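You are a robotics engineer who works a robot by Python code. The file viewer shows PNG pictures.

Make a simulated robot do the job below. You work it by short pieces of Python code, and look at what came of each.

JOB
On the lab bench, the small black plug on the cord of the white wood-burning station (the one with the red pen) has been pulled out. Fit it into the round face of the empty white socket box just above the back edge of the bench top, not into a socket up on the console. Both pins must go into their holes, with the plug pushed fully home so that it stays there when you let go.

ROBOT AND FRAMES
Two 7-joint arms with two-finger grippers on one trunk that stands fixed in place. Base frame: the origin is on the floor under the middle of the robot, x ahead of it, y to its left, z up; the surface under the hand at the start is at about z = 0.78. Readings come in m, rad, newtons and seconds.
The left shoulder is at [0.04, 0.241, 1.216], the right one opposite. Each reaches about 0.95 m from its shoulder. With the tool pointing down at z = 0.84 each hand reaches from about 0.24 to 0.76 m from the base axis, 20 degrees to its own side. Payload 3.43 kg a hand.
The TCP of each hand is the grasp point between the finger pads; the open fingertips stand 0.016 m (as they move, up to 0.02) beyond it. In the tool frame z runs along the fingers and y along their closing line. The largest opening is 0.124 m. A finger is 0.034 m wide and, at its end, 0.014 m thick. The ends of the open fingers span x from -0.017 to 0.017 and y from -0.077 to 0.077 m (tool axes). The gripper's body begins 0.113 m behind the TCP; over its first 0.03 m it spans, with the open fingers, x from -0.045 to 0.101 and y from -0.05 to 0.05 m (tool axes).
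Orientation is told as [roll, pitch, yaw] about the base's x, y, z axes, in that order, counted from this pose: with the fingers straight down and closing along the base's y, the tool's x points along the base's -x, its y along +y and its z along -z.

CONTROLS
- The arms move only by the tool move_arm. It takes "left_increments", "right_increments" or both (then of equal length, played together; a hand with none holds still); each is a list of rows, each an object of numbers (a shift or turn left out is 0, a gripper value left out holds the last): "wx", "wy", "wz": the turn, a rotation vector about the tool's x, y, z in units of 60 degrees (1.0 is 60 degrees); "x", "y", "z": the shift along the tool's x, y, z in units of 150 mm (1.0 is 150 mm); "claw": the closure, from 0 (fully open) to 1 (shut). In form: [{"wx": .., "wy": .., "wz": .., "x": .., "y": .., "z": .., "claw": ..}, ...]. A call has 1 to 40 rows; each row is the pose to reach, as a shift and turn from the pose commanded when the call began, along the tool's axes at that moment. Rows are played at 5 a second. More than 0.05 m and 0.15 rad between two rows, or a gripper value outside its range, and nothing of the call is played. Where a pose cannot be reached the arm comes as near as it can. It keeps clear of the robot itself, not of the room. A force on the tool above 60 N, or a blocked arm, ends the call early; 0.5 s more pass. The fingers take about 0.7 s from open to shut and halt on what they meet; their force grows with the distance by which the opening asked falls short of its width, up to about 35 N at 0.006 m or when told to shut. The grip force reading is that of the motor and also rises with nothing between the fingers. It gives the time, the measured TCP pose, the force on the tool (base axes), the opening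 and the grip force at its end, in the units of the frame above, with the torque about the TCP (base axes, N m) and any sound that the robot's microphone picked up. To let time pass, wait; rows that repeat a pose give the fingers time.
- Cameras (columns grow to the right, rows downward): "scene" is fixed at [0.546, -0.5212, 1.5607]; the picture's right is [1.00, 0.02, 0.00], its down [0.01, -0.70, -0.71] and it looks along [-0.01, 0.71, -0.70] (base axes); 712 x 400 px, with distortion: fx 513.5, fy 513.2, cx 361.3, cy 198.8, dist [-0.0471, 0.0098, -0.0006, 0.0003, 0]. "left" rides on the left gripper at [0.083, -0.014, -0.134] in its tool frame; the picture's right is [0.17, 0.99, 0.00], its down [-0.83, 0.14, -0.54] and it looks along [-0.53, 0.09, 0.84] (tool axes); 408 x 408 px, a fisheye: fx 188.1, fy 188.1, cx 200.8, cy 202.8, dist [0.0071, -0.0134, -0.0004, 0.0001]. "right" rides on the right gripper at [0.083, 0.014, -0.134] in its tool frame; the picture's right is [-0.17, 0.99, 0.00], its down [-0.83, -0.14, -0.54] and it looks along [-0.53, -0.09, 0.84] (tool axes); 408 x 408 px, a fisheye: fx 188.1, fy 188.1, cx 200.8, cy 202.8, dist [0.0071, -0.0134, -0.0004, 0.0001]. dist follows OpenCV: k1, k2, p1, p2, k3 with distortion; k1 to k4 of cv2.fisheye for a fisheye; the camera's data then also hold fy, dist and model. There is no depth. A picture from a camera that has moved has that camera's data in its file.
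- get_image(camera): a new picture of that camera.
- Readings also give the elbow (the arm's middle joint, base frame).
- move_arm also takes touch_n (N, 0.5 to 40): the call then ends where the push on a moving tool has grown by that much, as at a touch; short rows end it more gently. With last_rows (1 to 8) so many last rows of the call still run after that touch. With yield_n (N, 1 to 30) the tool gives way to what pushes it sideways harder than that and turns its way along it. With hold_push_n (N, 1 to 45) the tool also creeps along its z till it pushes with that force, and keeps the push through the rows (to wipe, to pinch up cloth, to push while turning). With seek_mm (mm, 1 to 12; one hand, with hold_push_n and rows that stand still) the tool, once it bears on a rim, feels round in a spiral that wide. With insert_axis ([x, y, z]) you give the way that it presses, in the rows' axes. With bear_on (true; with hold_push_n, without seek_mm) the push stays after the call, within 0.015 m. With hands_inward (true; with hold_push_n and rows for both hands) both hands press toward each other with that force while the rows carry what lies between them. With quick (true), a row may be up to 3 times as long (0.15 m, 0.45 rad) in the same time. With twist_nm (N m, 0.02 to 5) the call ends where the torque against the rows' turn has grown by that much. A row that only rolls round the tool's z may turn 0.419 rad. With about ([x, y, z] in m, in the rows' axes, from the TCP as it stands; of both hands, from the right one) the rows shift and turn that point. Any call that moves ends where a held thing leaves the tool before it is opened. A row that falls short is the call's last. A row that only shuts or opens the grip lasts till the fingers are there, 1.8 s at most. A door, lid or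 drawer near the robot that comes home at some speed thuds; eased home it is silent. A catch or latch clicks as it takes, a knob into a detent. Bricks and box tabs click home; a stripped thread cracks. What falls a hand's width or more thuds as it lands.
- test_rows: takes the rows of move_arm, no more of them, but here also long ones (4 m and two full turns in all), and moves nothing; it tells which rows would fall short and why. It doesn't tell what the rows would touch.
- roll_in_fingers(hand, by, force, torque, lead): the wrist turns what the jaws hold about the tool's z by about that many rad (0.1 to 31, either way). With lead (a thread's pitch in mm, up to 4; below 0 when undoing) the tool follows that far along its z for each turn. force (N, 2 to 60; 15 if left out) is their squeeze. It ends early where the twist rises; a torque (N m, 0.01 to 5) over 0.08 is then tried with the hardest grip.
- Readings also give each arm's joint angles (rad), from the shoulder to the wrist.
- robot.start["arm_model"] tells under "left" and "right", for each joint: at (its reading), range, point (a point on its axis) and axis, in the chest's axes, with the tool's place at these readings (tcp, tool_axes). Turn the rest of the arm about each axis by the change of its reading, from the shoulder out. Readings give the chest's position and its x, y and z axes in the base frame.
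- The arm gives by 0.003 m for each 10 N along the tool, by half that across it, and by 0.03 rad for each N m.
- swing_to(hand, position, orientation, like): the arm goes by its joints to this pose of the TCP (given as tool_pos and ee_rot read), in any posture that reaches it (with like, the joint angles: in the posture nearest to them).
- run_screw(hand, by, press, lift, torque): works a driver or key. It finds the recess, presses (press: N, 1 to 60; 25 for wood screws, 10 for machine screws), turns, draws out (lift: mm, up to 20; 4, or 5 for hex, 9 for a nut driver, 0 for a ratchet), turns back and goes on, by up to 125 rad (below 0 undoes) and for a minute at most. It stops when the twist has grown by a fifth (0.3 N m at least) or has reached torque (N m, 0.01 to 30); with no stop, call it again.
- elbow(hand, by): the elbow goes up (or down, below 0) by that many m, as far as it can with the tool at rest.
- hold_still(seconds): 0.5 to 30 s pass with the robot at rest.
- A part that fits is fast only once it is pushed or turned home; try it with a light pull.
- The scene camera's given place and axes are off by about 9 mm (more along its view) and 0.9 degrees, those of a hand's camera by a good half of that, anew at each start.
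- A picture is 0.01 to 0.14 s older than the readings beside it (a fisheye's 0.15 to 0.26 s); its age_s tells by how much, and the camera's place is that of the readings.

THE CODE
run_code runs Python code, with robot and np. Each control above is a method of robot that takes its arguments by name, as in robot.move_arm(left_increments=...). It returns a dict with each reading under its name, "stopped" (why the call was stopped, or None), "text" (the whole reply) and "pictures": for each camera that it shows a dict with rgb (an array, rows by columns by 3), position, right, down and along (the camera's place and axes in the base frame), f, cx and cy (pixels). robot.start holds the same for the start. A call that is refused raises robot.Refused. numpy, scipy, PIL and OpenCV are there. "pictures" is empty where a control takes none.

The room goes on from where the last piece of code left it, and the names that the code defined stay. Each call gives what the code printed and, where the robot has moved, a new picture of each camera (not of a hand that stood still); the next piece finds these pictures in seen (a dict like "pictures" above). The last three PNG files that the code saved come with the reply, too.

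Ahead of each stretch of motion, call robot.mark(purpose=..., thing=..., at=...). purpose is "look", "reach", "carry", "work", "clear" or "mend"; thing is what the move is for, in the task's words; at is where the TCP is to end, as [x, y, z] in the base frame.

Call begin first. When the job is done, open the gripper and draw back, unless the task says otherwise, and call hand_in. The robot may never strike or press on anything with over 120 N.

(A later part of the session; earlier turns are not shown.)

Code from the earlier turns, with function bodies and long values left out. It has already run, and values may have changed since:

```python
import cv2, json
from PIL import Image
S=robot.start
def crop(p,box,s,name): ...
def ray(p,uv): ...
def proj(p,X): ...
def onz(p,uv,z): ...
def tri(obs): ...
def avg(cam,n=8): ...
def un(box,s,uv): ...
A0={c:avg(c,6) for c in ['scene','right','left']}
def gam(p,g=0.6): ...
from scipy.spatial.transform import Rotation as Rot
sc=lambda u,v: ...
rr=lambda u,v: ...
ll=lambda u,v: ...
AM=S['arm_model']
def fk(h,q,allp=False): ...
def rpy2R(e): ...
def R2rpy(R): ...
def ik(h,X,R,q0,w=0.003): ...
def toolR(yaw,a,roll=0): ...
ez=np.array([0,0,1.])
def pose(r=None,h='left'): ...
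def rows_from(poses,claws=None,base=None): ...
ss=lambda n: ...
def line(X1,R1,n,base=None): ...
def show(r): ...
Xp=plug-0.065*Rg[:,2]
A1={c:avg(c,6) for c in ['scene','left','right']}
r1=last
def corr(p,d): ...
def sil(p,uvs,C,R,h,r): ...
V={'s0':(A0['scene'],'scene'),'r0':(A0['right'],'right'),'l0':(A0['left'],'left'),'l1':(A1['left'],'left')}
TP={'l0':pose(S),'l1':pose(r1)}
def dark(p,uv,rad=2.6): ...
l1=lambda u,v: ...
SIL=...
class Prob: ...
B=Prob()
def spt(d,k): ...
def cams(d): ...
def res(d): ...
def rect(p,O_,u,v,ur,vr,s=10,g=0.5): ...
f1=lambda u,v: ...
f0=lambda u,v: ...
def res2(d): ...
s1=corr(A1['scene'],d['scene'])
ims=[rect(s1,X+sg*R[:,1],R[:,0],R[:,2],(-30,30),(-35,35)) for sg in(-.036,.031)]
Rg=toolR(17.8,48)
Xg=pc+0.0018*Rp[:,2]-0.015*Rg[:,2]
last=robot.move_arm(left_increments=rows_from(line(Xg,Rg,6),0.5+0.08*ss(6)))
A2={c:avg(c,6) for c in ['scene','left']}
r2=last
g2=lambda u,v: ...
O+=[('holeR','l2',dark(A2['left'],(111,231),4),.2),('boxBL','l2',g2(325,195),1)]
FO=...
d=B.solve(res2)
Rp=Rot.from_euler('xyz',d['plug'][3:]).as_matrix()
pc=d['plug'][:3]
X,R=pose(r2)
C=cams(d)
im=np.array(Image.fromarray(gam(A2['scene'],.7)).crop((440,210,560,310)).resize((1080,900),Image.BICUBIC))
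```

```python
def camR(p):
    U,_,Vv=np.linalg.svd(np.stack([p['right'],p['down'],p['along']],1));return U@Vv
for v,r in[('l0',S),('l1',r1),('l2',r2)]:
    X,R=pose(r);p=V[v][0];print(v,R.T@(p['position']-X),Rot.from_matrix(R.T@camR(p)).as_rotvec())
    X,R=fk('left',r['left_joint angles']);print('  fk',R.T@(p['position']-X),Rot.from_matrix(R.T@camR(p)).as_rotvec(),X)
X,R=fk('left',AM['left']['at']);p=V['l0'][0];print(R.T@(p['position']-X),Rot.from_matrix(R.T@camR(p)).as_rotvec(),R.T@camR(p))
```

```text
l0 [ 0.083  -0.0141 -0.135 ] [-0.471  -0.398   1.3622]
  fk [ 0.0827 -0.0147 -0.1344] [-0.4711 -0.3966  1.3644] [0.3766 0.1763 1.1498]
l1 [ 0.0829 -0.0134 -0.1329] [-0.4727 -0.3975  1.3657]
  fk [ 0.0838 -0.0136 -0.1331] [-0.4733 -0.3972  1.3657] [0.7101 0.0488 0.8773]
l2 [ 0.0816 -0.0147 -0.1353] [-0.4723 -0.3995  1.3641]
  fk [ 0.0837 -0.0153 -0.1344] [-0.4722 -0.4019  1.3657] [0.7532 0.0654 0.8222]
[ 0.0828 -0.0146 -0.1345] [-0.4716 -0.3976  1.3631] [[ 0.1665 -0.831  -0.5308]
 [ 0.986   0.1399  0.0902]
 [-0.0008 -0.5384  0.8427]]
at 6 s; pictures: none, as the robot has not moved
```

```python
tc=np.array([.083,-.014,-.1343]);Rc=Rot.from_rotvec([-.472,-.398,1.364]).as_matrix()
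def tpose(p):
    R=camR(p)@Rc.T;return p['position']-R@tc,R
PT=dict(A2['left']);PT['position']=tc;PT['right'],PT['down'],PT['along']=Rc.T
h2=lambda u,v:un((75,155),8,(u,v))
O=[o for o in O if not(o[0]=='holeR' and o[1]=='l2')]
O+=[('holeR','l2',h2(287,620),.25),('boxBR','l2',h2(200,72),1),('plateBR','l2',h2(152,292),.7),('plateTR','l2',h2(62,876),.8),('plateTL','l2',h2(622,997),.8)]
s2=lambda u,v:un((440,210),9,(u,v))
def res3(d):
    o=res(d);ct=corr(PT,d['left']);C=cams(d)
    for i,(k,v,s,u) in enumerate(FO):o['f%d'%i]=(proj(ct,d[k]*[s[0],s[1],1])-u)/.5
    return o
d=B.solve(res3)
for k in d:print(k,d[k],B.sd[k])
print(np.degrees(d['plug'][3:]),np.degrees(d['sock'][3]),B.cost)
print({k:np.round(v,1).tolist() for k,v in res3(d).items() if np.abs(v).max()>1.5})
Rp=Rot.from_euler('xyz',d['plug'][3:]).as_matrix(); pc=d['plug'][:3];X,R=tpose(corr(A2['left'],d['nl2']))
print('plug in tool',R.T@(pc-X),X);print(R.T@Rp)
C=cams(d);print('pin pred',proj(C['l2'],pc+Rp@[0,-.0095,-.0117-.019]),g2(458,118))
im=np.array(Image.fromarray(gam(A2['scene'],.7)).crop((440,210,560,310)).resize((1080,900),Image.BICUBIC))
im2=np.array(Image.fromarray(gam(A2['left'],.6)).crop((140,150,260,260)).resize((1080,990),Image.BICUBIC))
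for sy in(-1,1):
    Q=[X+R@np.array(v)*1e-3 for v in[(11.5,30.5*sy,-20),(-11.5,30.5*sy,-20),(-17,26.5*sy,12),(-13,26.5*sy,20),(13,26.5*sy,20),(17,26.5*sy,12)]]
    cv2.polylines(im,[((proj(C['s0'],Q)+.5-[440,210])*9).astype(np.int32)],True,(255,255,0),1)
    cv2.polylines(im2,[((proj(C['l2'],Q)+.5-[140,150])*9).astype(np.int32)],True,(255,255,0),1)
Image.fromarray(im).save('b.png');Image.fromarray(im2).save('a.png')
```

```text
scene [ 0.0016  0.0009 -0.0144 -0.0113  0.0034 -0.0007] [0.0038 0.0036 0.0037 0.0034 0.0038 0.0031]
left [ 0.002   0.0002  0.004   0.0097  0.0031 -0.0081] [0.0004 0.0023 0.002  0.0038 0.0026 0.002 ]
right [-0.0019 -0.0001  0.002   0.0022 -0.0033 -0.0008] [0.0024 0.0024 0.0023 0.0033 0.0036 0.0032]
nl0 [ 0.0001 -0.0002  0.      0.0008  0.0007  0.0003] [0.0005 0.0005 0.0005 0.0015 0.0014 0.0014]
nl1 [-0.0002 -0.0001  0.0004  0.0002 -0.0001  0.0002] [0.0004 0.0004 0.0005 0.0014 0.0014 0.0014]
sock [0.8172 0.0049 0.8601 0.3851] [0.0021 0.001  0.0022 0.0085]
plate [0.0415 0.0419 0.002 ] [0.0004 0.0004 0.0004]
box [ 0.0115  0.0493  0.0448 -0.0788] [0.001  0.0006 0.0009 0.001 ]
mat1 [ 0.624  -0.1404  0.78  ] [0.0023 0.0017 0.0029]
mat2 [0.2008 0.2248 0.78  ] [0.0031 0.0021 0.003 ]
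mat3 [0.4659 0.3148 0.7799] [0.0024 0.0019 0.003 ]
magn [0.4911 0.1868 0.9085] [0.0021 0.0013 0.0027]
bar1 [0.3802 0.2521 0.8526] [0.0023 0.0017 0.0033]
plug [ 0.7656  0.0675  0.8091  0.0075 -0.3423  0.302 ] [0.0022 0.0011 0.0023 0.0143 0.0292 0.0108]
dim [0.019  0.0172 0.0116 0.0046] [0.0003 0.0002 0.0004 0.0005]
fb1 [ 0.0117  0.0339 -0.0215] [0.0004 0.0009 0.0037]
fb0 [ 0.0115  0.0567 -0.0235] [0.0004 0.0015 0.0036]
nl2 [ 0.0001  0.0003 -0.0003 -0.0006 -0.      0.0004] [0.0004 0.0005 0.0005 0.0015 0.0014 0.0014]
fb2 [ 0.0123  0.0311 -0.0216] [0.0004 0.0009 0.0036]
[  0.4324 -19.6099  17.3052] 22.06386403086268 42.09157637563507
{'plateTLs0': [-0.5, -1.8], 'plateBLs0': [0.1, -1.6], 'f4': [-3.5, -0.1], 'f6': [-2.6, -0.3]}
plug in tool [ 0.0013 -0.0003  0.0188] [0.7531 0.0637 0.8227]
[[-0.8792 -0.0087 -0.4763]
 [-0.0094  1.     -0.0008]
 [ 0.4763  0.0038 -0.8793]]
pin pred [191.4493 163.2716] [190.4444 162.6667]
at 6 s; pictures: b.png, a.png
```

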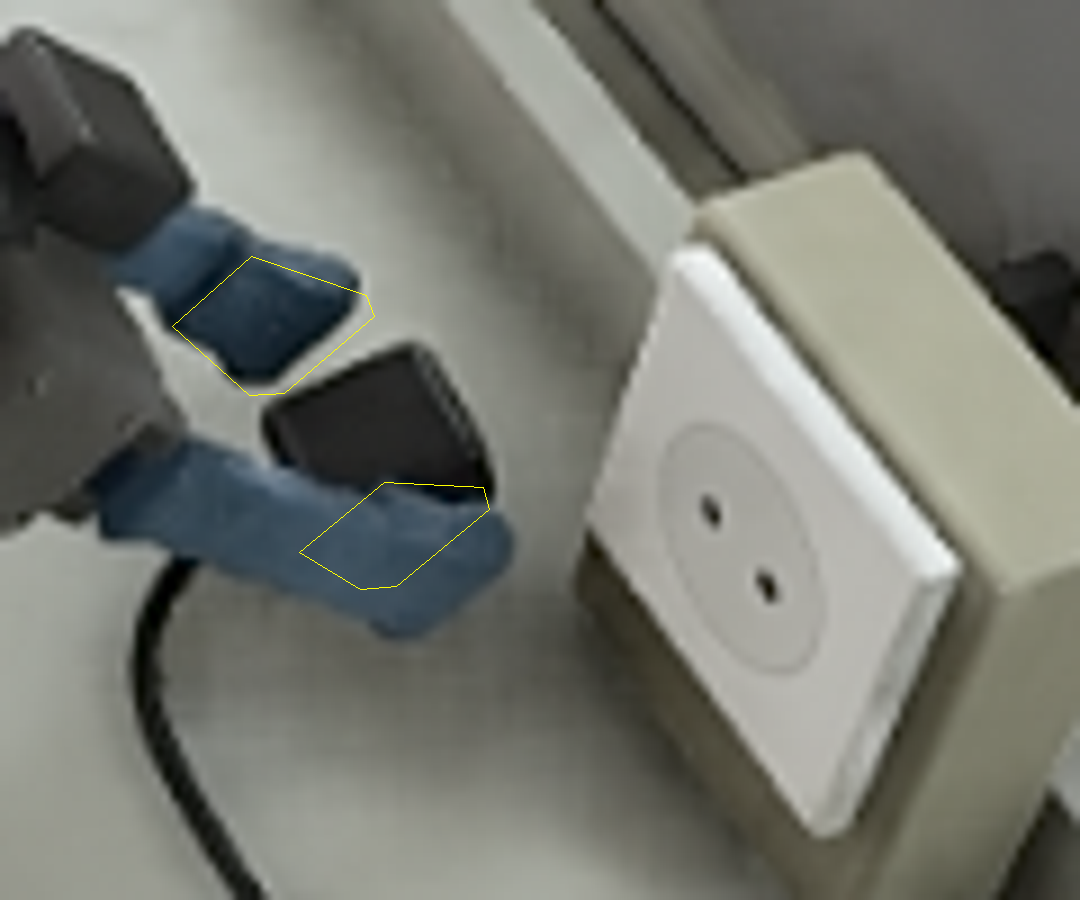

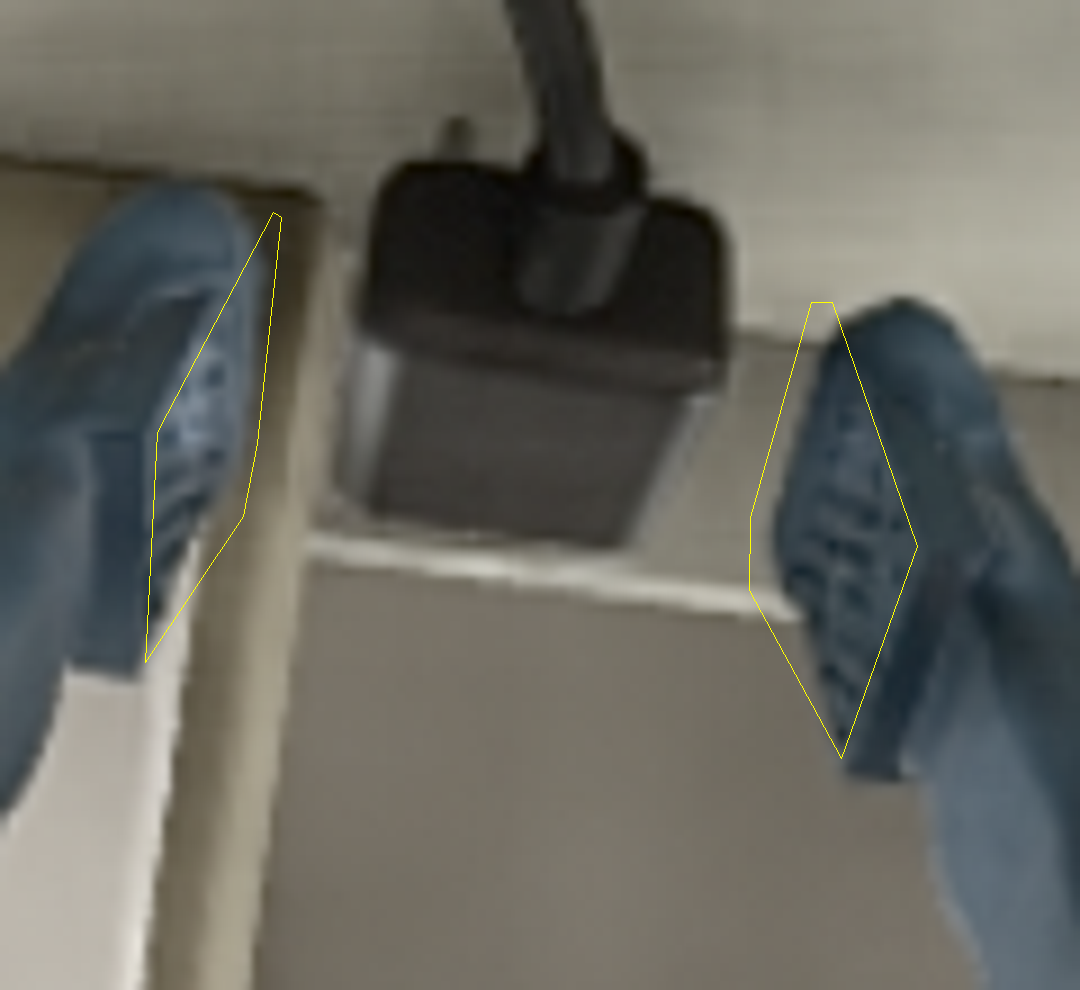

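```python
robot.mark(purpose='reach',thing='small black plug',at=(Xg+.002*Rg[:,2]).tolist())
dz=.002/.15;dx=.0005/.15
last=robot.move_arm(left_increments=[dict(z=dz,x=dx,claw=c) for c in(.64,.70,.76,1.0,1.0)]); show(last)
A3={c:avg(c,6) for c in ['scene','left']}; r3=last
crop(gam(A3['left'],0.6),(140,150,260,260),9,'a.png')
crop(gam(A3['scene'],0.7),(440,210,560,310),9,'b.png')
print(tpose(A3['left'])[0])
```

```text
t: 7.3
left_tool_pos: [0.7544, 0.0643, 0.8198]
left_ee_rot: [0.004, -0.837, 0.311]
left_force: [-0.3, -0.7, 0.1]
left_mean force: [0.18, 0.08, 0.0]
left_wrist_torque: [0.02, -0.01, 0.03]
left_finger_gap: 0.0365
left_gripper_force: 30.2
left_joint angles: [1.445, 0.052, -2.126, 1.072, -2.724, 1.222, -1.62]
left_elbow: [0.4019, 0.2306, 1.1553]
left joints allow a turn about the tool's z of: [1.571, -4.712]
[0.7553 0.0634 0.8182]
at 7 s; pictures: scene, left, a.png, b.png
```

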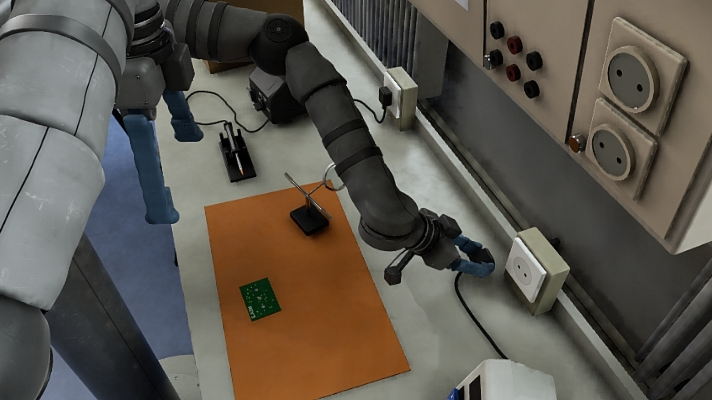

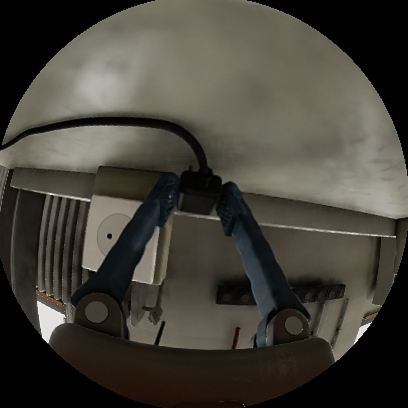

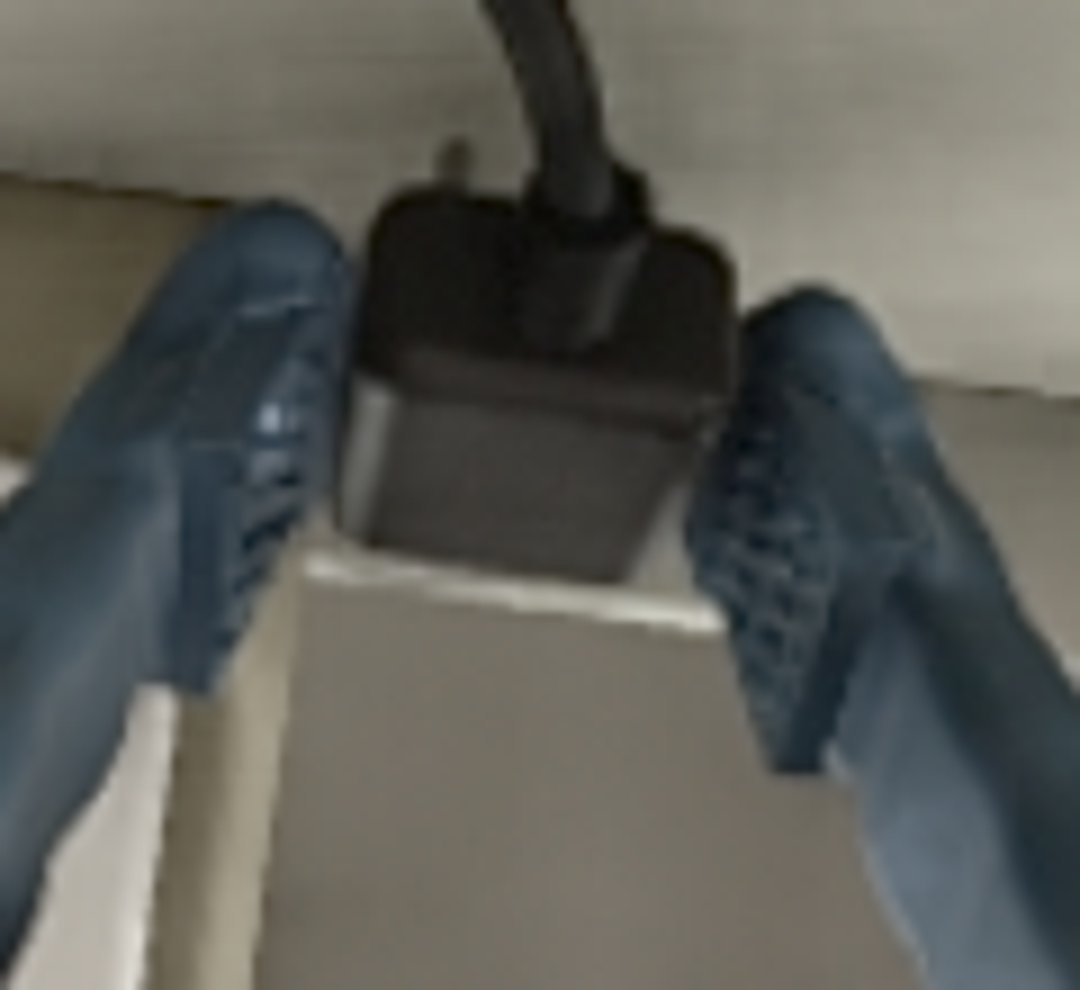

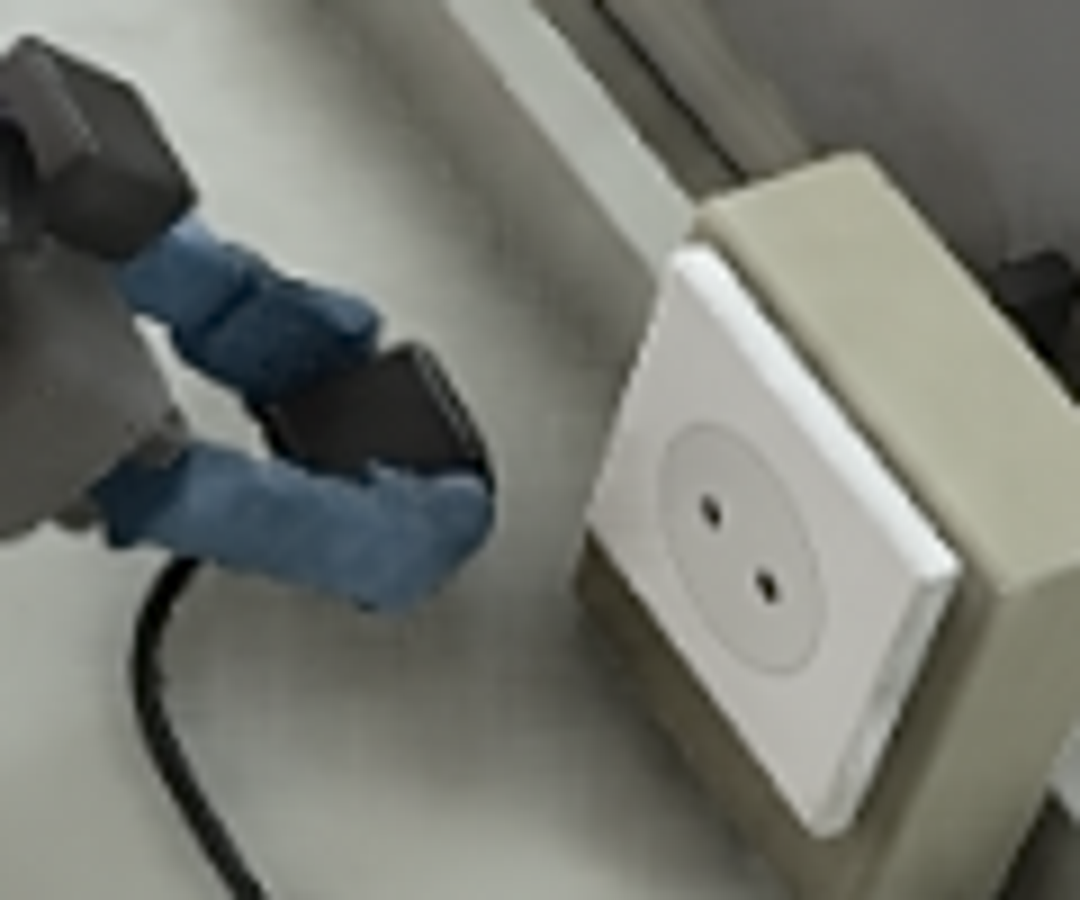

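```python
yw=22.1;ex=np.array([np.cos(np.radians(yw)),np.sin(np.radians(yw)),0]);ey=np.array([-ex[1],ex[0],0]);E=np.stack([ex,ey,ez],1)
def best(r,p):
    a=pose(r);b=tpose(p);c=fk('left',r['left_joint angles'])
    return (a[0]+b[0]+.5*c[0])/2.5,Rot.from_matrix([a[1],b[1],c[1]]).mean().as_matrix()
base=best(r3,A3['left']);print(base[0])
ct=np.array([0.0003,0,.016]);sock=d['sock'][:3].copy()
c0=E.T@(base[0]+base[1]@ct);c1=E.T@sock-[.0306+.015,0,0]
n=28;sm=lambda x:(lambda s:s*s*(3-2*s))(np.clip(x,0,1))
w=np.r_[0.05,.25,.5,.8,np.ones(n-7),.8,.5,.2];rl=np.cumsum(w)/w.sum()
poses=[]
for i in range(1,n+1):
    c=np.array([c0[0]+(.704-c0[0])*sm((i-.5)/7)+(c1[0]-.704)*sm((i-19)/9),c0[1]+(c1[1]-c0[1])*sm((i-2)/24),c0[2]+.03*sm(i/6)+(c1[2]-c0[2]-.03)*sm(i/22)])
    R=toolR(17.8+(yw-17.8)*rl[i-1],48+13.5*rl[i-1],-180*rl[i-1]);poses.append((E@c-R@ct,R))
rows=rows_from(poses,base=base)
t=robot.test_rows(left_increments=rows);print(t['text'])
if 'every row' in t['text']:
    robot.mark(purpose='carry',thing='small black plug to the white socket box',at=poses[-1][0].tolist())
    last=robot.move_arm(left_increments=rows);show(last);cmd=poses[-1];print(cmd[0])
    A4={c:avg(c,8) for c in ['scene','left','right']}; r4=last
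    crop(gam(A4['left'],0.6),(140,120,260,240),9,'a.png')
    crop(gam(A4['scene'],0.7),(450,210,570,320),9,'b.png')
```

```text
[0.7546 0.064  0.819 ]
left hand would fall short: row 27, 28 (row 27: joint 2, 3, 7 at its end (1 is at the shoulder); short by 0.001 m and 1.78 rad; another posture of the arm reaches the last pose)
at 7 s; pictures: scene
```

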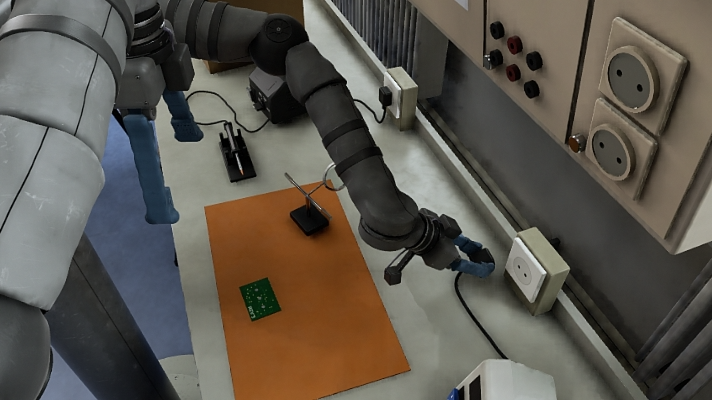

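```python
print([round(r['wz'],2) for r in rows])
def unwrap(rows):
    pv=None
    for r in rows:
        w=np.array([r['wx'],r['wy'],r['wz']])
        if pv is not None and np.linalg.norm(w-pv)>3:
            w=w*(1-6/np.linalg.norm(w));r['wx'],r['wy'],r['wz']=map(float,w)
        pv=w
    return rows
rows=unwrap(rows)
t=robot.test_rows(left_increments=unwrap(rows_from(poses+[(poses[-1][0]+k*ex,poses[-1][1]) for k in(.02,.035,.05)],base=base)));print(t['text'])
q=np.array(last['left_joint angles'])
for X,R in poses[::3]+[(poses[-1][0]+.035*ex,poses[-1][1])]:
    q,e=ik('left',X,R,q);print(q,round(e,4))
```

```text
[-0.01, -0.04, -0.1, -0.2, -0.33, -0.46, -0.58, -0.71, -0.83, -0.96, -1.09, -1.21, -1.34, -1.46, -1.59, -1.72, -1.84, -1.97, -2.09, -2.22, -2.34, -2.46, -2.59, -2.71, -2.84, -2.93, 2.96, 2.94]
every row is in reach
[ 1.4478  0.0541 -2.124   1.0769 -2.7291  1.2232 -1.6107] 0.0
[ 1.4764  0.0802 -2.0867  1.1805 -2.7941  1.3271 -1.417 ] 0.0
[ 1.48    0.0708 -2.0679  1.2297 -2.8623  1.4173 -1.0192] 0.0
[ 1.4854  0.0261 -2.0931  1.1915 -2.8623  1.4263 -0.6056] 0.0
[ 1.483  -0.0242 -2.1102  1.1368 -2.8623  1.4341 -0.2041] 0.0
[ 1.475  -0.0772 -2.1246  1.0716 -2.8623  1.4393  0.1913] 0.0
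[ 1.4627 -0.1294 -2.1409  1.0016 -2.8623  1.441   0.5858] 0.0
[ 1.4447 -0.1767 -2.1591  0.9248 -2.8623  1.4331  0.9804] 0.0
[ 1.4264 -0.2135 -2.1826  0.8561 -2.8623  1.4202  1.3805] 0.0
[ 1.4206 -0.2258 -2.1981  0.8331 -2.8623  1.4157  1.5854] 0.0
[ 1.3642 -0.2532 -2.1612  0.631  -2.8251  1.2813  1.5205] 0.0
at 7 s; pictures: scene
```

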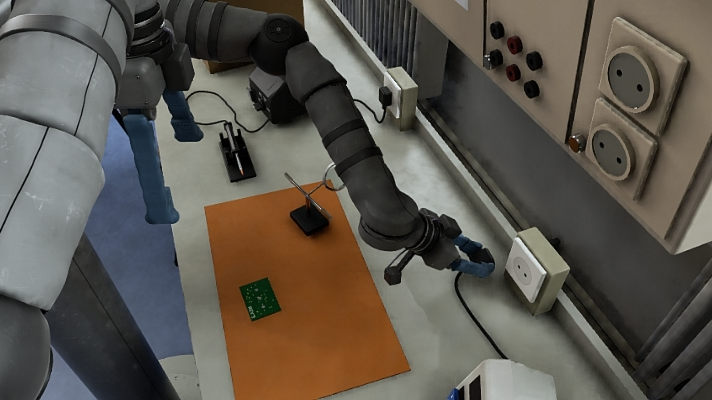

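```python
robot.mark(purpose='carry',thing='small black plug to the white socket box',at=poses[-1][0].tolist())
last=robot.move_arm(left_increments=rows);show(last);cmd=poses[-1];print(cmd[0])
A4={c:avg(c,8) for c in ['scene','left','right']}; r4=last
print(best(r4,A4['left'])[0])
crop(gam(A4['left'],0.6),(140,120,260,240),9,'a.png')
crop(gam(A4['scene'],0.7),(450,210,570,320),9,'b.png')
```

```text
t: 13.4
left_tool_pos: [0.7598, -0.0173, 0.868]
left_ee_rot: [-0.002, 1.076, -2.761]
left_force: [0.0, -0.8, -1.2]
left_wrist_torque: [0.05, 0.09, -0.04]
left_finger_gap: 0.0365
left_gripper_force: 30.7
left_joint angles: [1.426, -0.216, -2.192, 0.859, -2.88, 1.431, 1.587]
left_elbow: [0.3847, 0.1411, 1.1467]
left joints allow a turn about the tool's z of: [4.712, -1.396]
[ 0.7618 -0.0176  0.8675]
[ 0.7598 -0.0175  0.868 ]
at 13 s; pictures: scene, left, a.png, b.png
```

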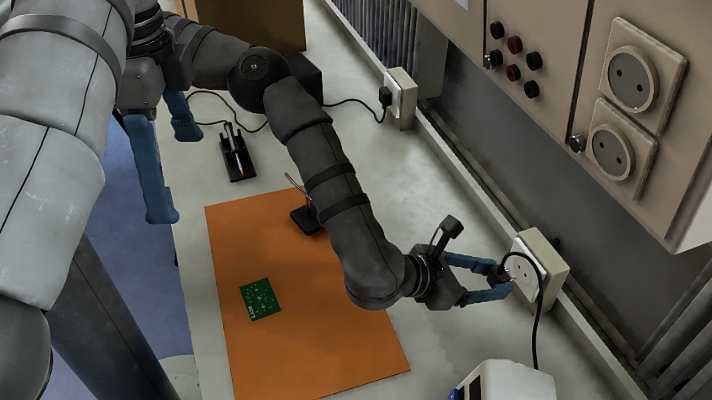

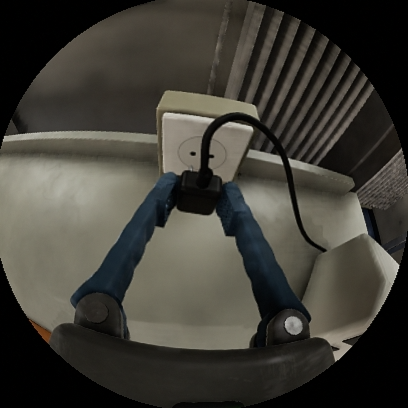

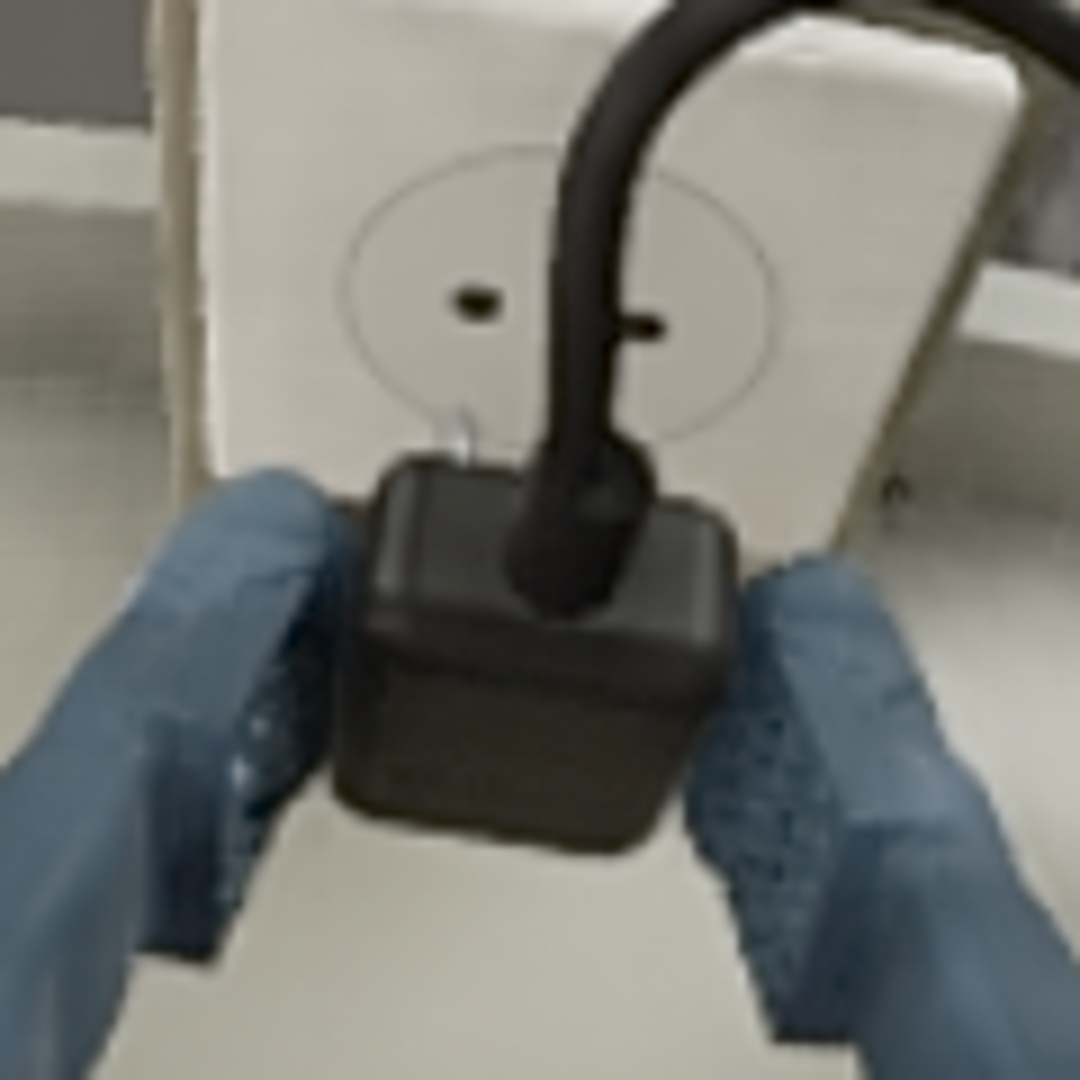

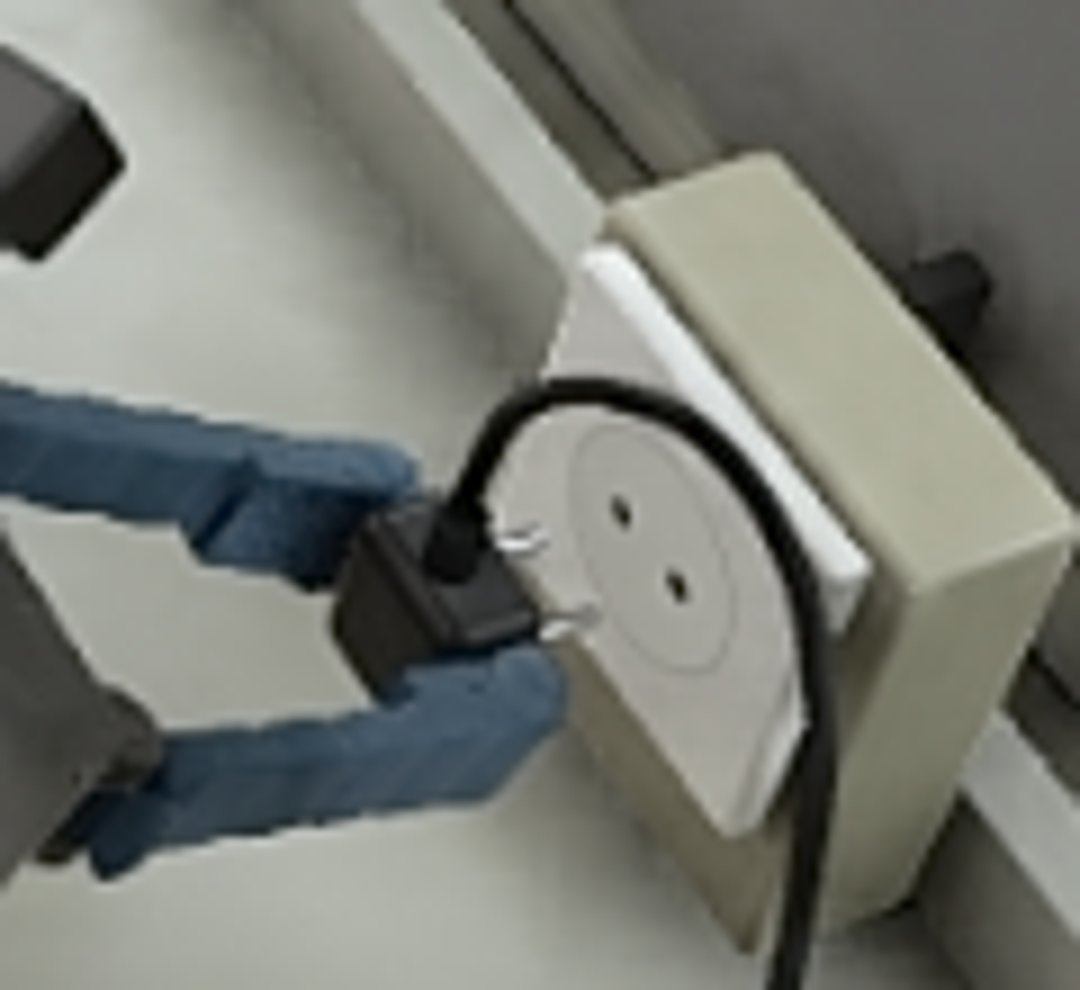

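```python
crop(gam(A4['scene'],0.8),(482,255,537,295),22,'a.png')
crop(gam(A4['left'],0.8),(170,130,235,220),13,'b.png')
crop(gam(A4['left'],0.8),(148,82,268,192),9,'c.png')
```

```text
at 13 s; pictures: a.png, b.png, c.png
```

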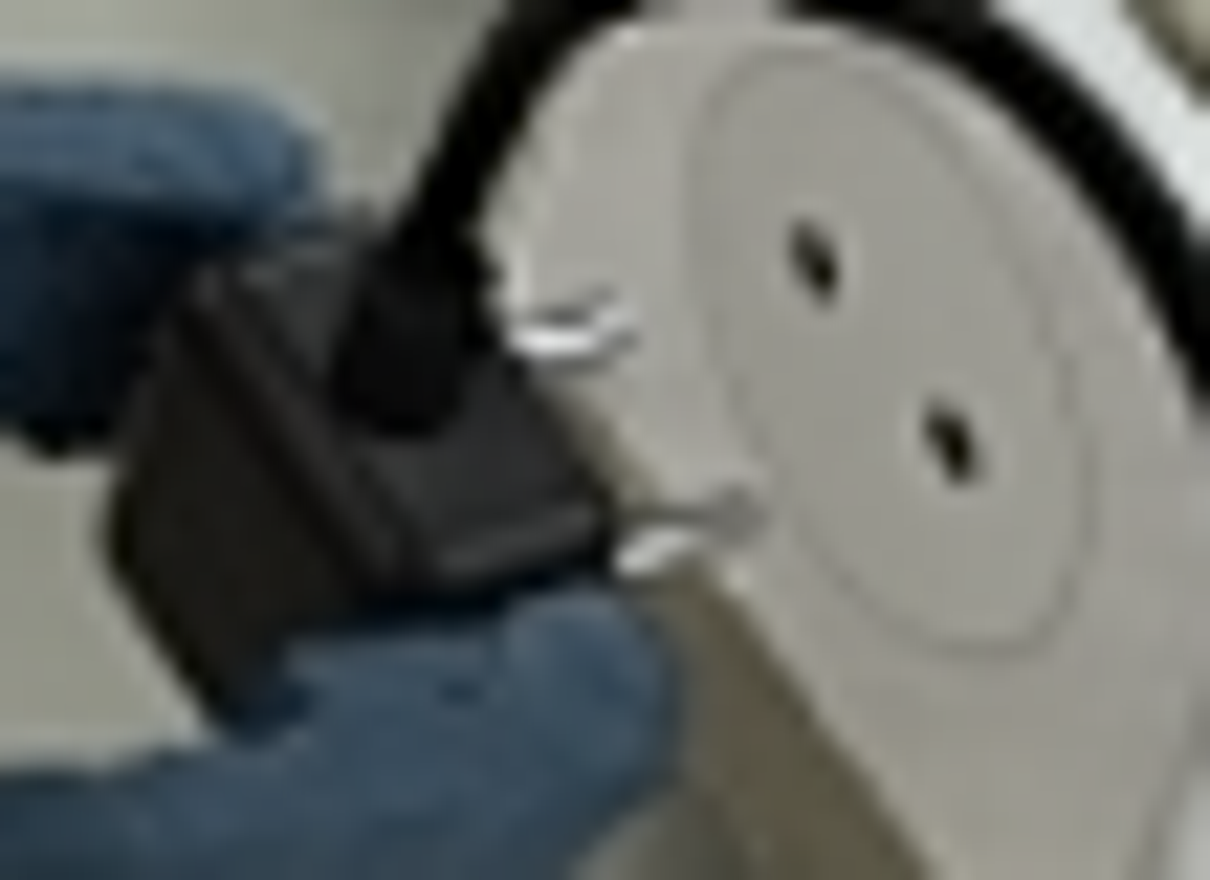

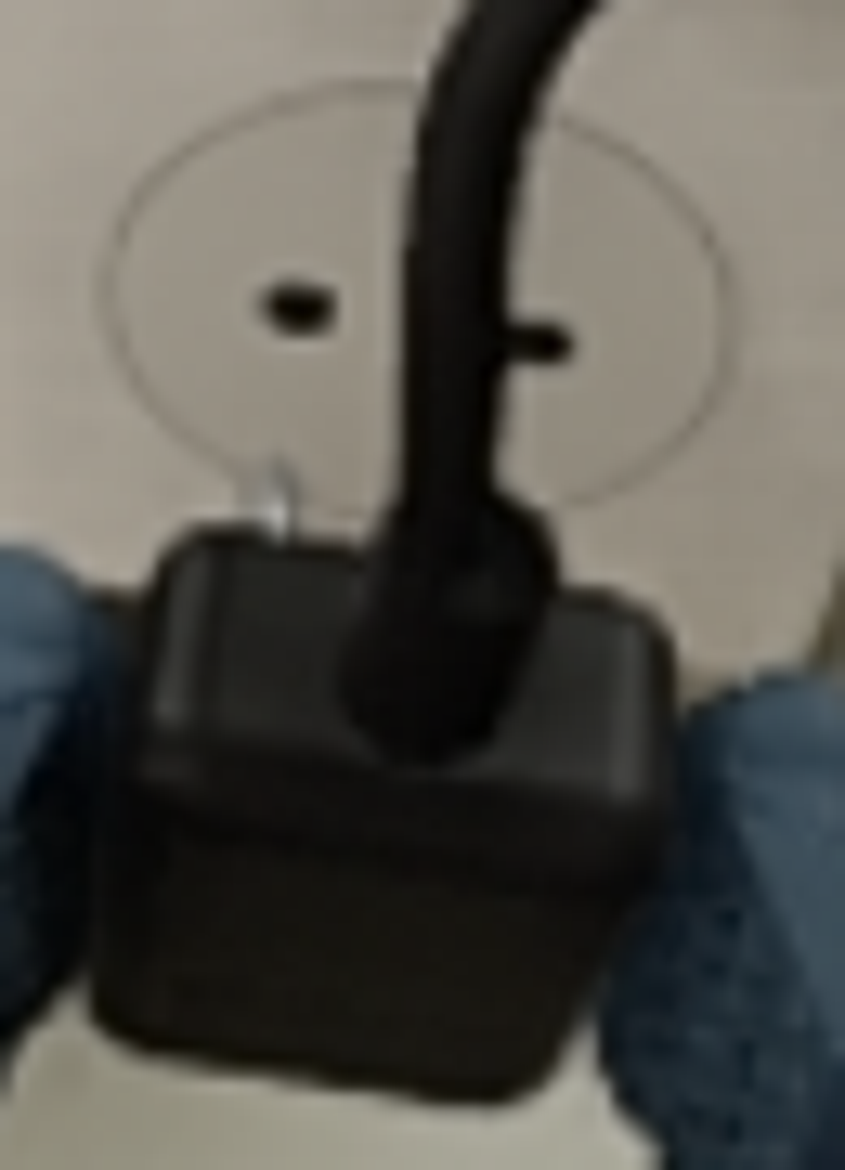

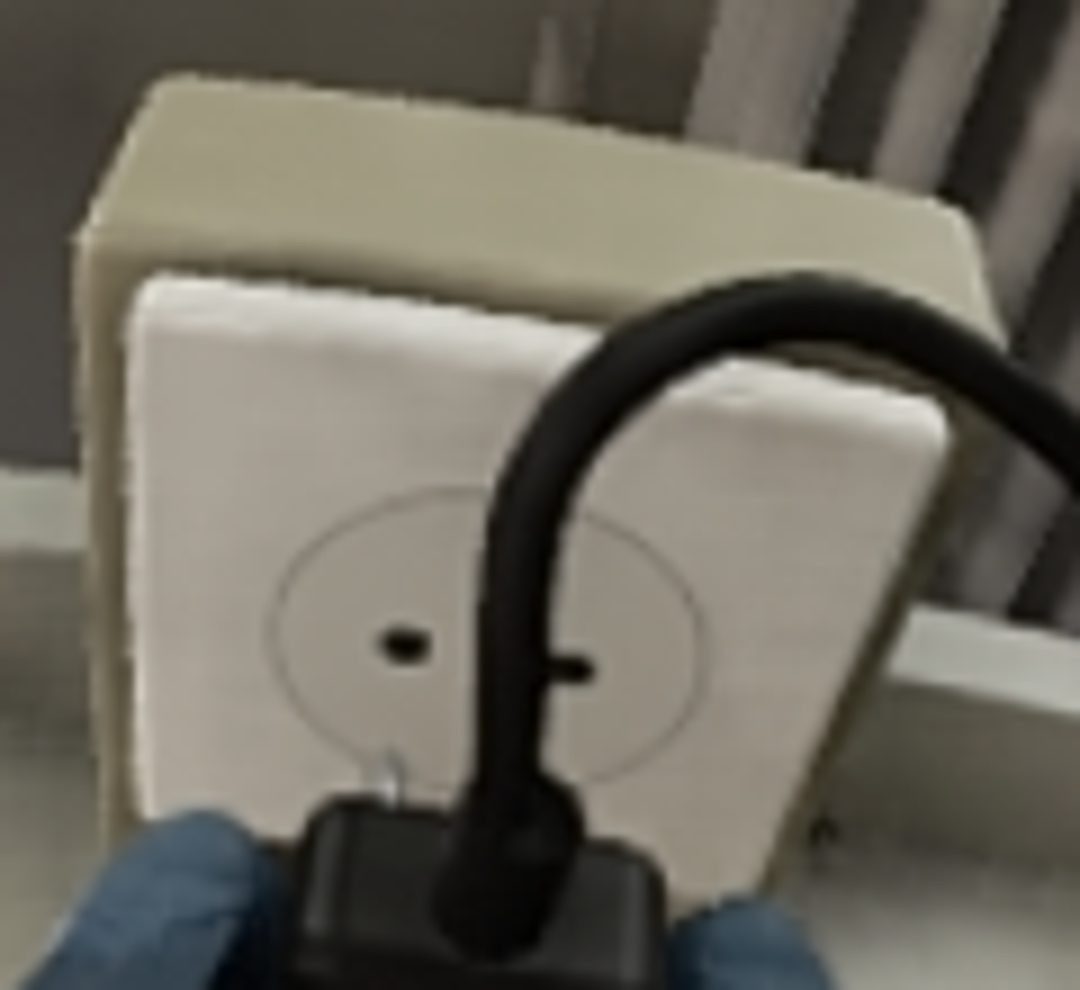

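```python
V['l4']=(A4['left'],'left');V['l3']=(A3['left'],'left')
for v in['l0','l1','l2','l3','l4']:B.add('n'+v,np.zeros(6),[.0009]*3+[.0015]*3)
a4=lambda u,v:un((482,255),22,(u,v));b4=lambda u,v:un((170,130),13,(u,v));c4=lambda u,v:un((148,82),9,(u,v))
O+=[('holeL','l4',dark(A4['left'],b4(299,308),4),.15),('holeR','l4',b4(536,344),.25),('plateTL','l4',c4(128,318),1),('plateTR','l4',c4(950,440),1),('boxTL','l4',c4(75,235),1),
 ('holeR','l3',dark(A3['left'],(109.5,236),3.3),.3)]
SH={'l4':[b4(*u) for u in[(205,523),(168,542),(146,610),(330,545),(590,587),(650,607),(676,670),(600,990),(560,1070),(500,1106),(400,1097),(250,1075),(140,1054),(98,1025)]],
 's0':[a4(*u) for u in[(103,520),(112,590),(160,655),(205,715),(540,395),(585,455),(618,520),(300,228)]]}
S3=[g2(*u) for u in[(415,187),(380,203),(364,250),(495,196),(680,227),(722,245),(738,290),(600,586),(480,570)]]
CIR={'l4':[b4(*u) for u in[(380,84),(260,107),(160,170),(108,280),(140,390),(210,462),(620,485),(700,415),(733,320),(705,235),(640,165),(570,122)]],
 'l1':[l1(*u) for u in[(470,424),(370,460),(300,540),(276,630),(300,720),(360,775)]],'l2':[h2(*u) for u in[(360,440),(260,482),(205,560),(190,630),(205,710)]],
 's0':[a4(*u) for u in[(790,48),(695,150),(715,330),(830,560),(985,660),(1090,540),(1065,350),(950,130)]]}
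X4,R4=tpose(A4['left'])
B.add('held',[0,0,.016,0,0,0]);RH=Rot.from_matrix([[-0.8792,0,-0.4763],[0,1,0],[0.4763,0,-0.8792]]).as_matrix()
B.add('pin',[0,.0306],[.002,.002]);B.add('cr',[.025]);B.add('slip',np.zeros(6),[.0004]*3+[.01]*3)
def held(d,v,k='held'):
    X,R=tpose(corr(V[v][0],d['n'+v]));h=d[k]+(d['slip'] if v=='l3' else 0)
    return X+R@h[:3],R@Rot.from_rotvec(h[3:]).as_matrix()@RH
def res4(d):
    o=res3(d);C=cams(d);c,R=held(d,'l4')
    for v,u in SH.items():o['sh'+v]=sil(C[v],u,c,R,d['dim'][:3],d['dim'][3])/.35
    tip=lambda c,R,s:c+R@[d['pin'][0],.0095*s,-d['pin'][1]]
    o['t1']=(proj(C['s0'],tip(c,R,-1))-a4(632,313))/.3;o['t2']=(proj(C['s0'],tip(c,R,1))-a4(765,505))/.3
    o['t3']=(proj(C['l4'],tip(c,R,-1))-b4(277,457))/.4
    Rp=Rot.from_euler('xyz',d['plug'][3:]).as_matrix()
    o['t4']=(proj(C['l2'],tip(d['plug'][:3],Rp,-1))-g2(461,116))/.4
    c3,R3=held(d,'l3');o['t5']=(proj(C['l3'],tip(c3,R3,-1))-g2(458,138))/.4
    o['s3']=sil(C['l3'],S3,c3,R3,d['dim'][:3],d['dim'][3])/.35
    o['same']=np.r_[(c3-d['plug'][:3])/.0005,Rot.from_matrix(R3@Rp.T).as_rotvec()/.012]
    Rz=Rot.from_euler('z',d['sock'][3]).as_matrix()
    for v,u in CIR.items():
        D=ray(C[v],u)@Rz;p=Rz.T@(C[v]['position']-d['sock'][:3]);Q=p+D*(-p[0]/D[:,0])[:,None]
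        o['c'+v]=(np.linalg.norm(Q,axis=1)-d['cr'][0])/(.001 if v=='s0' else .0005)
    return o
d=B.solve(res4)
for k in d:print(k,d[k],B.sd[k])
print(np.degrees(d['sock'][3]),B.cost)
print({k:np.round(v,1).tolist() for k,v in res4(d).items() if np.abs(v).max()>1.5 or k[0]=='t'})
c,R=held(d,'l4');Rz=Rot.from_euler('z',d['sock'][3]).as_matrix()
for s in(-1,1):print('tip in socket',Rz.T@(c+R@[d['pin'][0],.0095*s,-d['pin'][1]]-d['sock'][:3]))
Rw=Rz@np.array([[0,0,-1.],[0,-1,0],[-1,0,0]])
print('needed turn (socket axes, deg)',np.degrees(Rz.T@Rot.from_matrix(Rw@R.T).as_rotvec()))
C=cams(d);a=[onz(C['s0'],un((0,0),2,u),.78) for u in[(802,262),(1069,631)]];print(a,np.degrees(np.arctan2(*(a[1]-a[0])[[1,0]]))+90)
```

```text
scene [ 0.0014  0.0017 -0.0108 -0.0107  0.0033 -0.0005] [0.0035 0.0033 0.0032 0.0033 0.0034 0.0029]
left [ 0.0021  0.0009  0.0046  0.0106  0.0021 -0.0072] [0.0004 0.0015 0.0018 0.0035 0.0026 0.002 ]
right [-0.0015 -0.0002  0.0028  0.0024 -0.0032 -0.0006] [0.0023 0.0022 0.0023 0.0031 0.0035 0.0031]
nl0 [ 0.0003 -0.0006  0.0002  0.0008  0.0007  0.0002] [0.0009 0.0009 0.0009 0.0015 0.0014 0.0014]
nl1 [-0.0003 -0.0005  0.0008  0.0004  0.0001 -0.0003] [0.0006 0.0006 0.0007 0.0014 0.0014 0.0014]
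sock [0.8159 0.005  0.8605 0.3951] [0.0018 0.0008 0.0013 0.0065]
plate [0.0413 0.0415 0.0016] [0.0003 0.0004 0.0004]
box [ 0.0108  0.0491  0.044  -0.0779] [0.0009 0.0005 0.0008 0.0009]
mat1 [ 0.6232 -0.1397  0.7804] [0.0019 0.0013 0.0023]
mat2 [0.2015 0.2247 0.7804] [0.0021 0.0021 0.0024]
mat3 [0.4658 0.3144 0.7804] [0.0017 0.0019 0.0023]
magn [0.491  0.1867 0.9083] [0.0015 0.0014 0.0023]
bar1 [0.3804 0.2522 0.8523] [0.0015 0.0018 0.0029]
plug [ 0.7642  0.0668  0.8103 -0.0031 -0.3359  0.2974] [0.0017 0.0008 0.0015 0.0083 0.0235 0.0086]
dim [0.0189 0.0171 0.0113 0.0045] [0.0002 0.0002 0.0003 0.0004]
fb1 [ 0.0116  0.0336 -0.0225] [0.0003 0.0004 0.0021]
fb0 [ 0.0114  0.0561 -0.0244] [0.0003 0.0006 0.002 ]
nl2 [ 0.      0.0005 -0.001  -0.0002 -0.0003  0.001 ] [0.0005 0.0006 0.0007 0.0015 0.0014 0.0014]
fb2 [ 0.0121  0.0307 -0.0225] [0.0003 0.0004 0.002 ]
nl3 [ 0.0004  0.0008  0.0003 -0.0004  0.0002 -0.    ] [0.0006 0.0006 0.0007 0.0015 0.0014 0.0014]
nl4 [ 0.0004 -0.      0.     -0.0001 -0.      0.0004] [0.0007 0.0008 0.0007 0.0015 0.0015 0.0015]
held [ 0.0006 -0.0002  0.0125  0.0166  0.006   0.0119] [0.0007 0.0002 0.0022 0.0094 0.0235 0.0086]
pin [-0.      0.0313] [0.0011 0.0006]
cr [0.025] [0.0002]
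slip [-0.0001 -0.0001 -0.0001  0.0018 -0.0002 -0.0038] [0.0002 0.0002 0.0003 0.0084 0.0082 0.0083]
22.639856876948254 55.857532515448945
{'plateBLs0': [-0.3, -1.5], 'boxBLs0': [-0.7, -1.5], 'f4': [-3.6, 0.0], 'f6': [-2.6, -0.5], 't1': [-0.1, 0.2], 't2': [0.2, -0.5], 't3': [0.1, 0.2], 't4': [0.6, 0.2], 't5': [0.6, 0.2]}
tip in socket [-0.0177  0.0095  0.002 ]
tip in socket [-0.0178 -0.0095  0.0016]
needed turn (socket axes, deg) [-1.1731  0.411   0.1888]
[array([0.6314, 0.4955, 0.78  ]), array([ 0.8489, -0.0328,  0.78  ])] 22.380410498414008
at 13 s; pictures: none, as the robot has not moved
```

```python
E=Rot.from_euler('z',22.5,degrees=True).as_matrix();ex,ey=E[:,0],E[:,1]
X4,R4=tpose(corr(A4['left'],d['nl4']))
tipT=R4.T@(c+R@[d['pin'][0],0,-d['pin'][1]]-X4)
R5=Rot.from_rotvec(E@np.radians([-1.0,.35,.05])).as_matrix()@R4
X5=d['sock'][:3]-.003*ex-R5@tipT
robot.mark(purpose='carry',thing='small black plug to the white socket box',at=X5.tolist())
last=robot.move_arm(left_increments=rows_from(line(X5,R5,4,base=(X4,R4)),base=(X4,R4)));show(last);print(X5)
A5={c_:avg(c_,8) for c_ in ['scene','left']}; r5=last
print(best(r5,A5['left'])[0])
crop(gam(A5['scene'],0.8),(482,255,537,295),22,'a.png')
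crop(gam(A5['left'],0.8),(170,130,235,220),13,'b.png')
```

```text
t: 14.6
left_tool_pos: [0.7741, -0.0115, 0.867]
left_ee_rot: [0.035, 1.07, -2.723]
left_force: [-0.6, -1.7, -1.8]
left_wrist_torque: [0.04, 0.02, -0.06]
left_finger_gap: 0.0365
left_gripper_force: 31.0
left_joint angles: [1.4, -0.22, -2.169, 0.78, -2.868, 1.37, 1.578]
left_elbow: [0.3833, 0.1336, 1.135]
left joints allow a turn about the tool's z of: [4.712, -1.396]
[ 0.7738 -0.0125  0.8659]
[ 0.7745 -0.0122  0.8666]
at 15 s; pictures: scene, left, a.png, b.png
```

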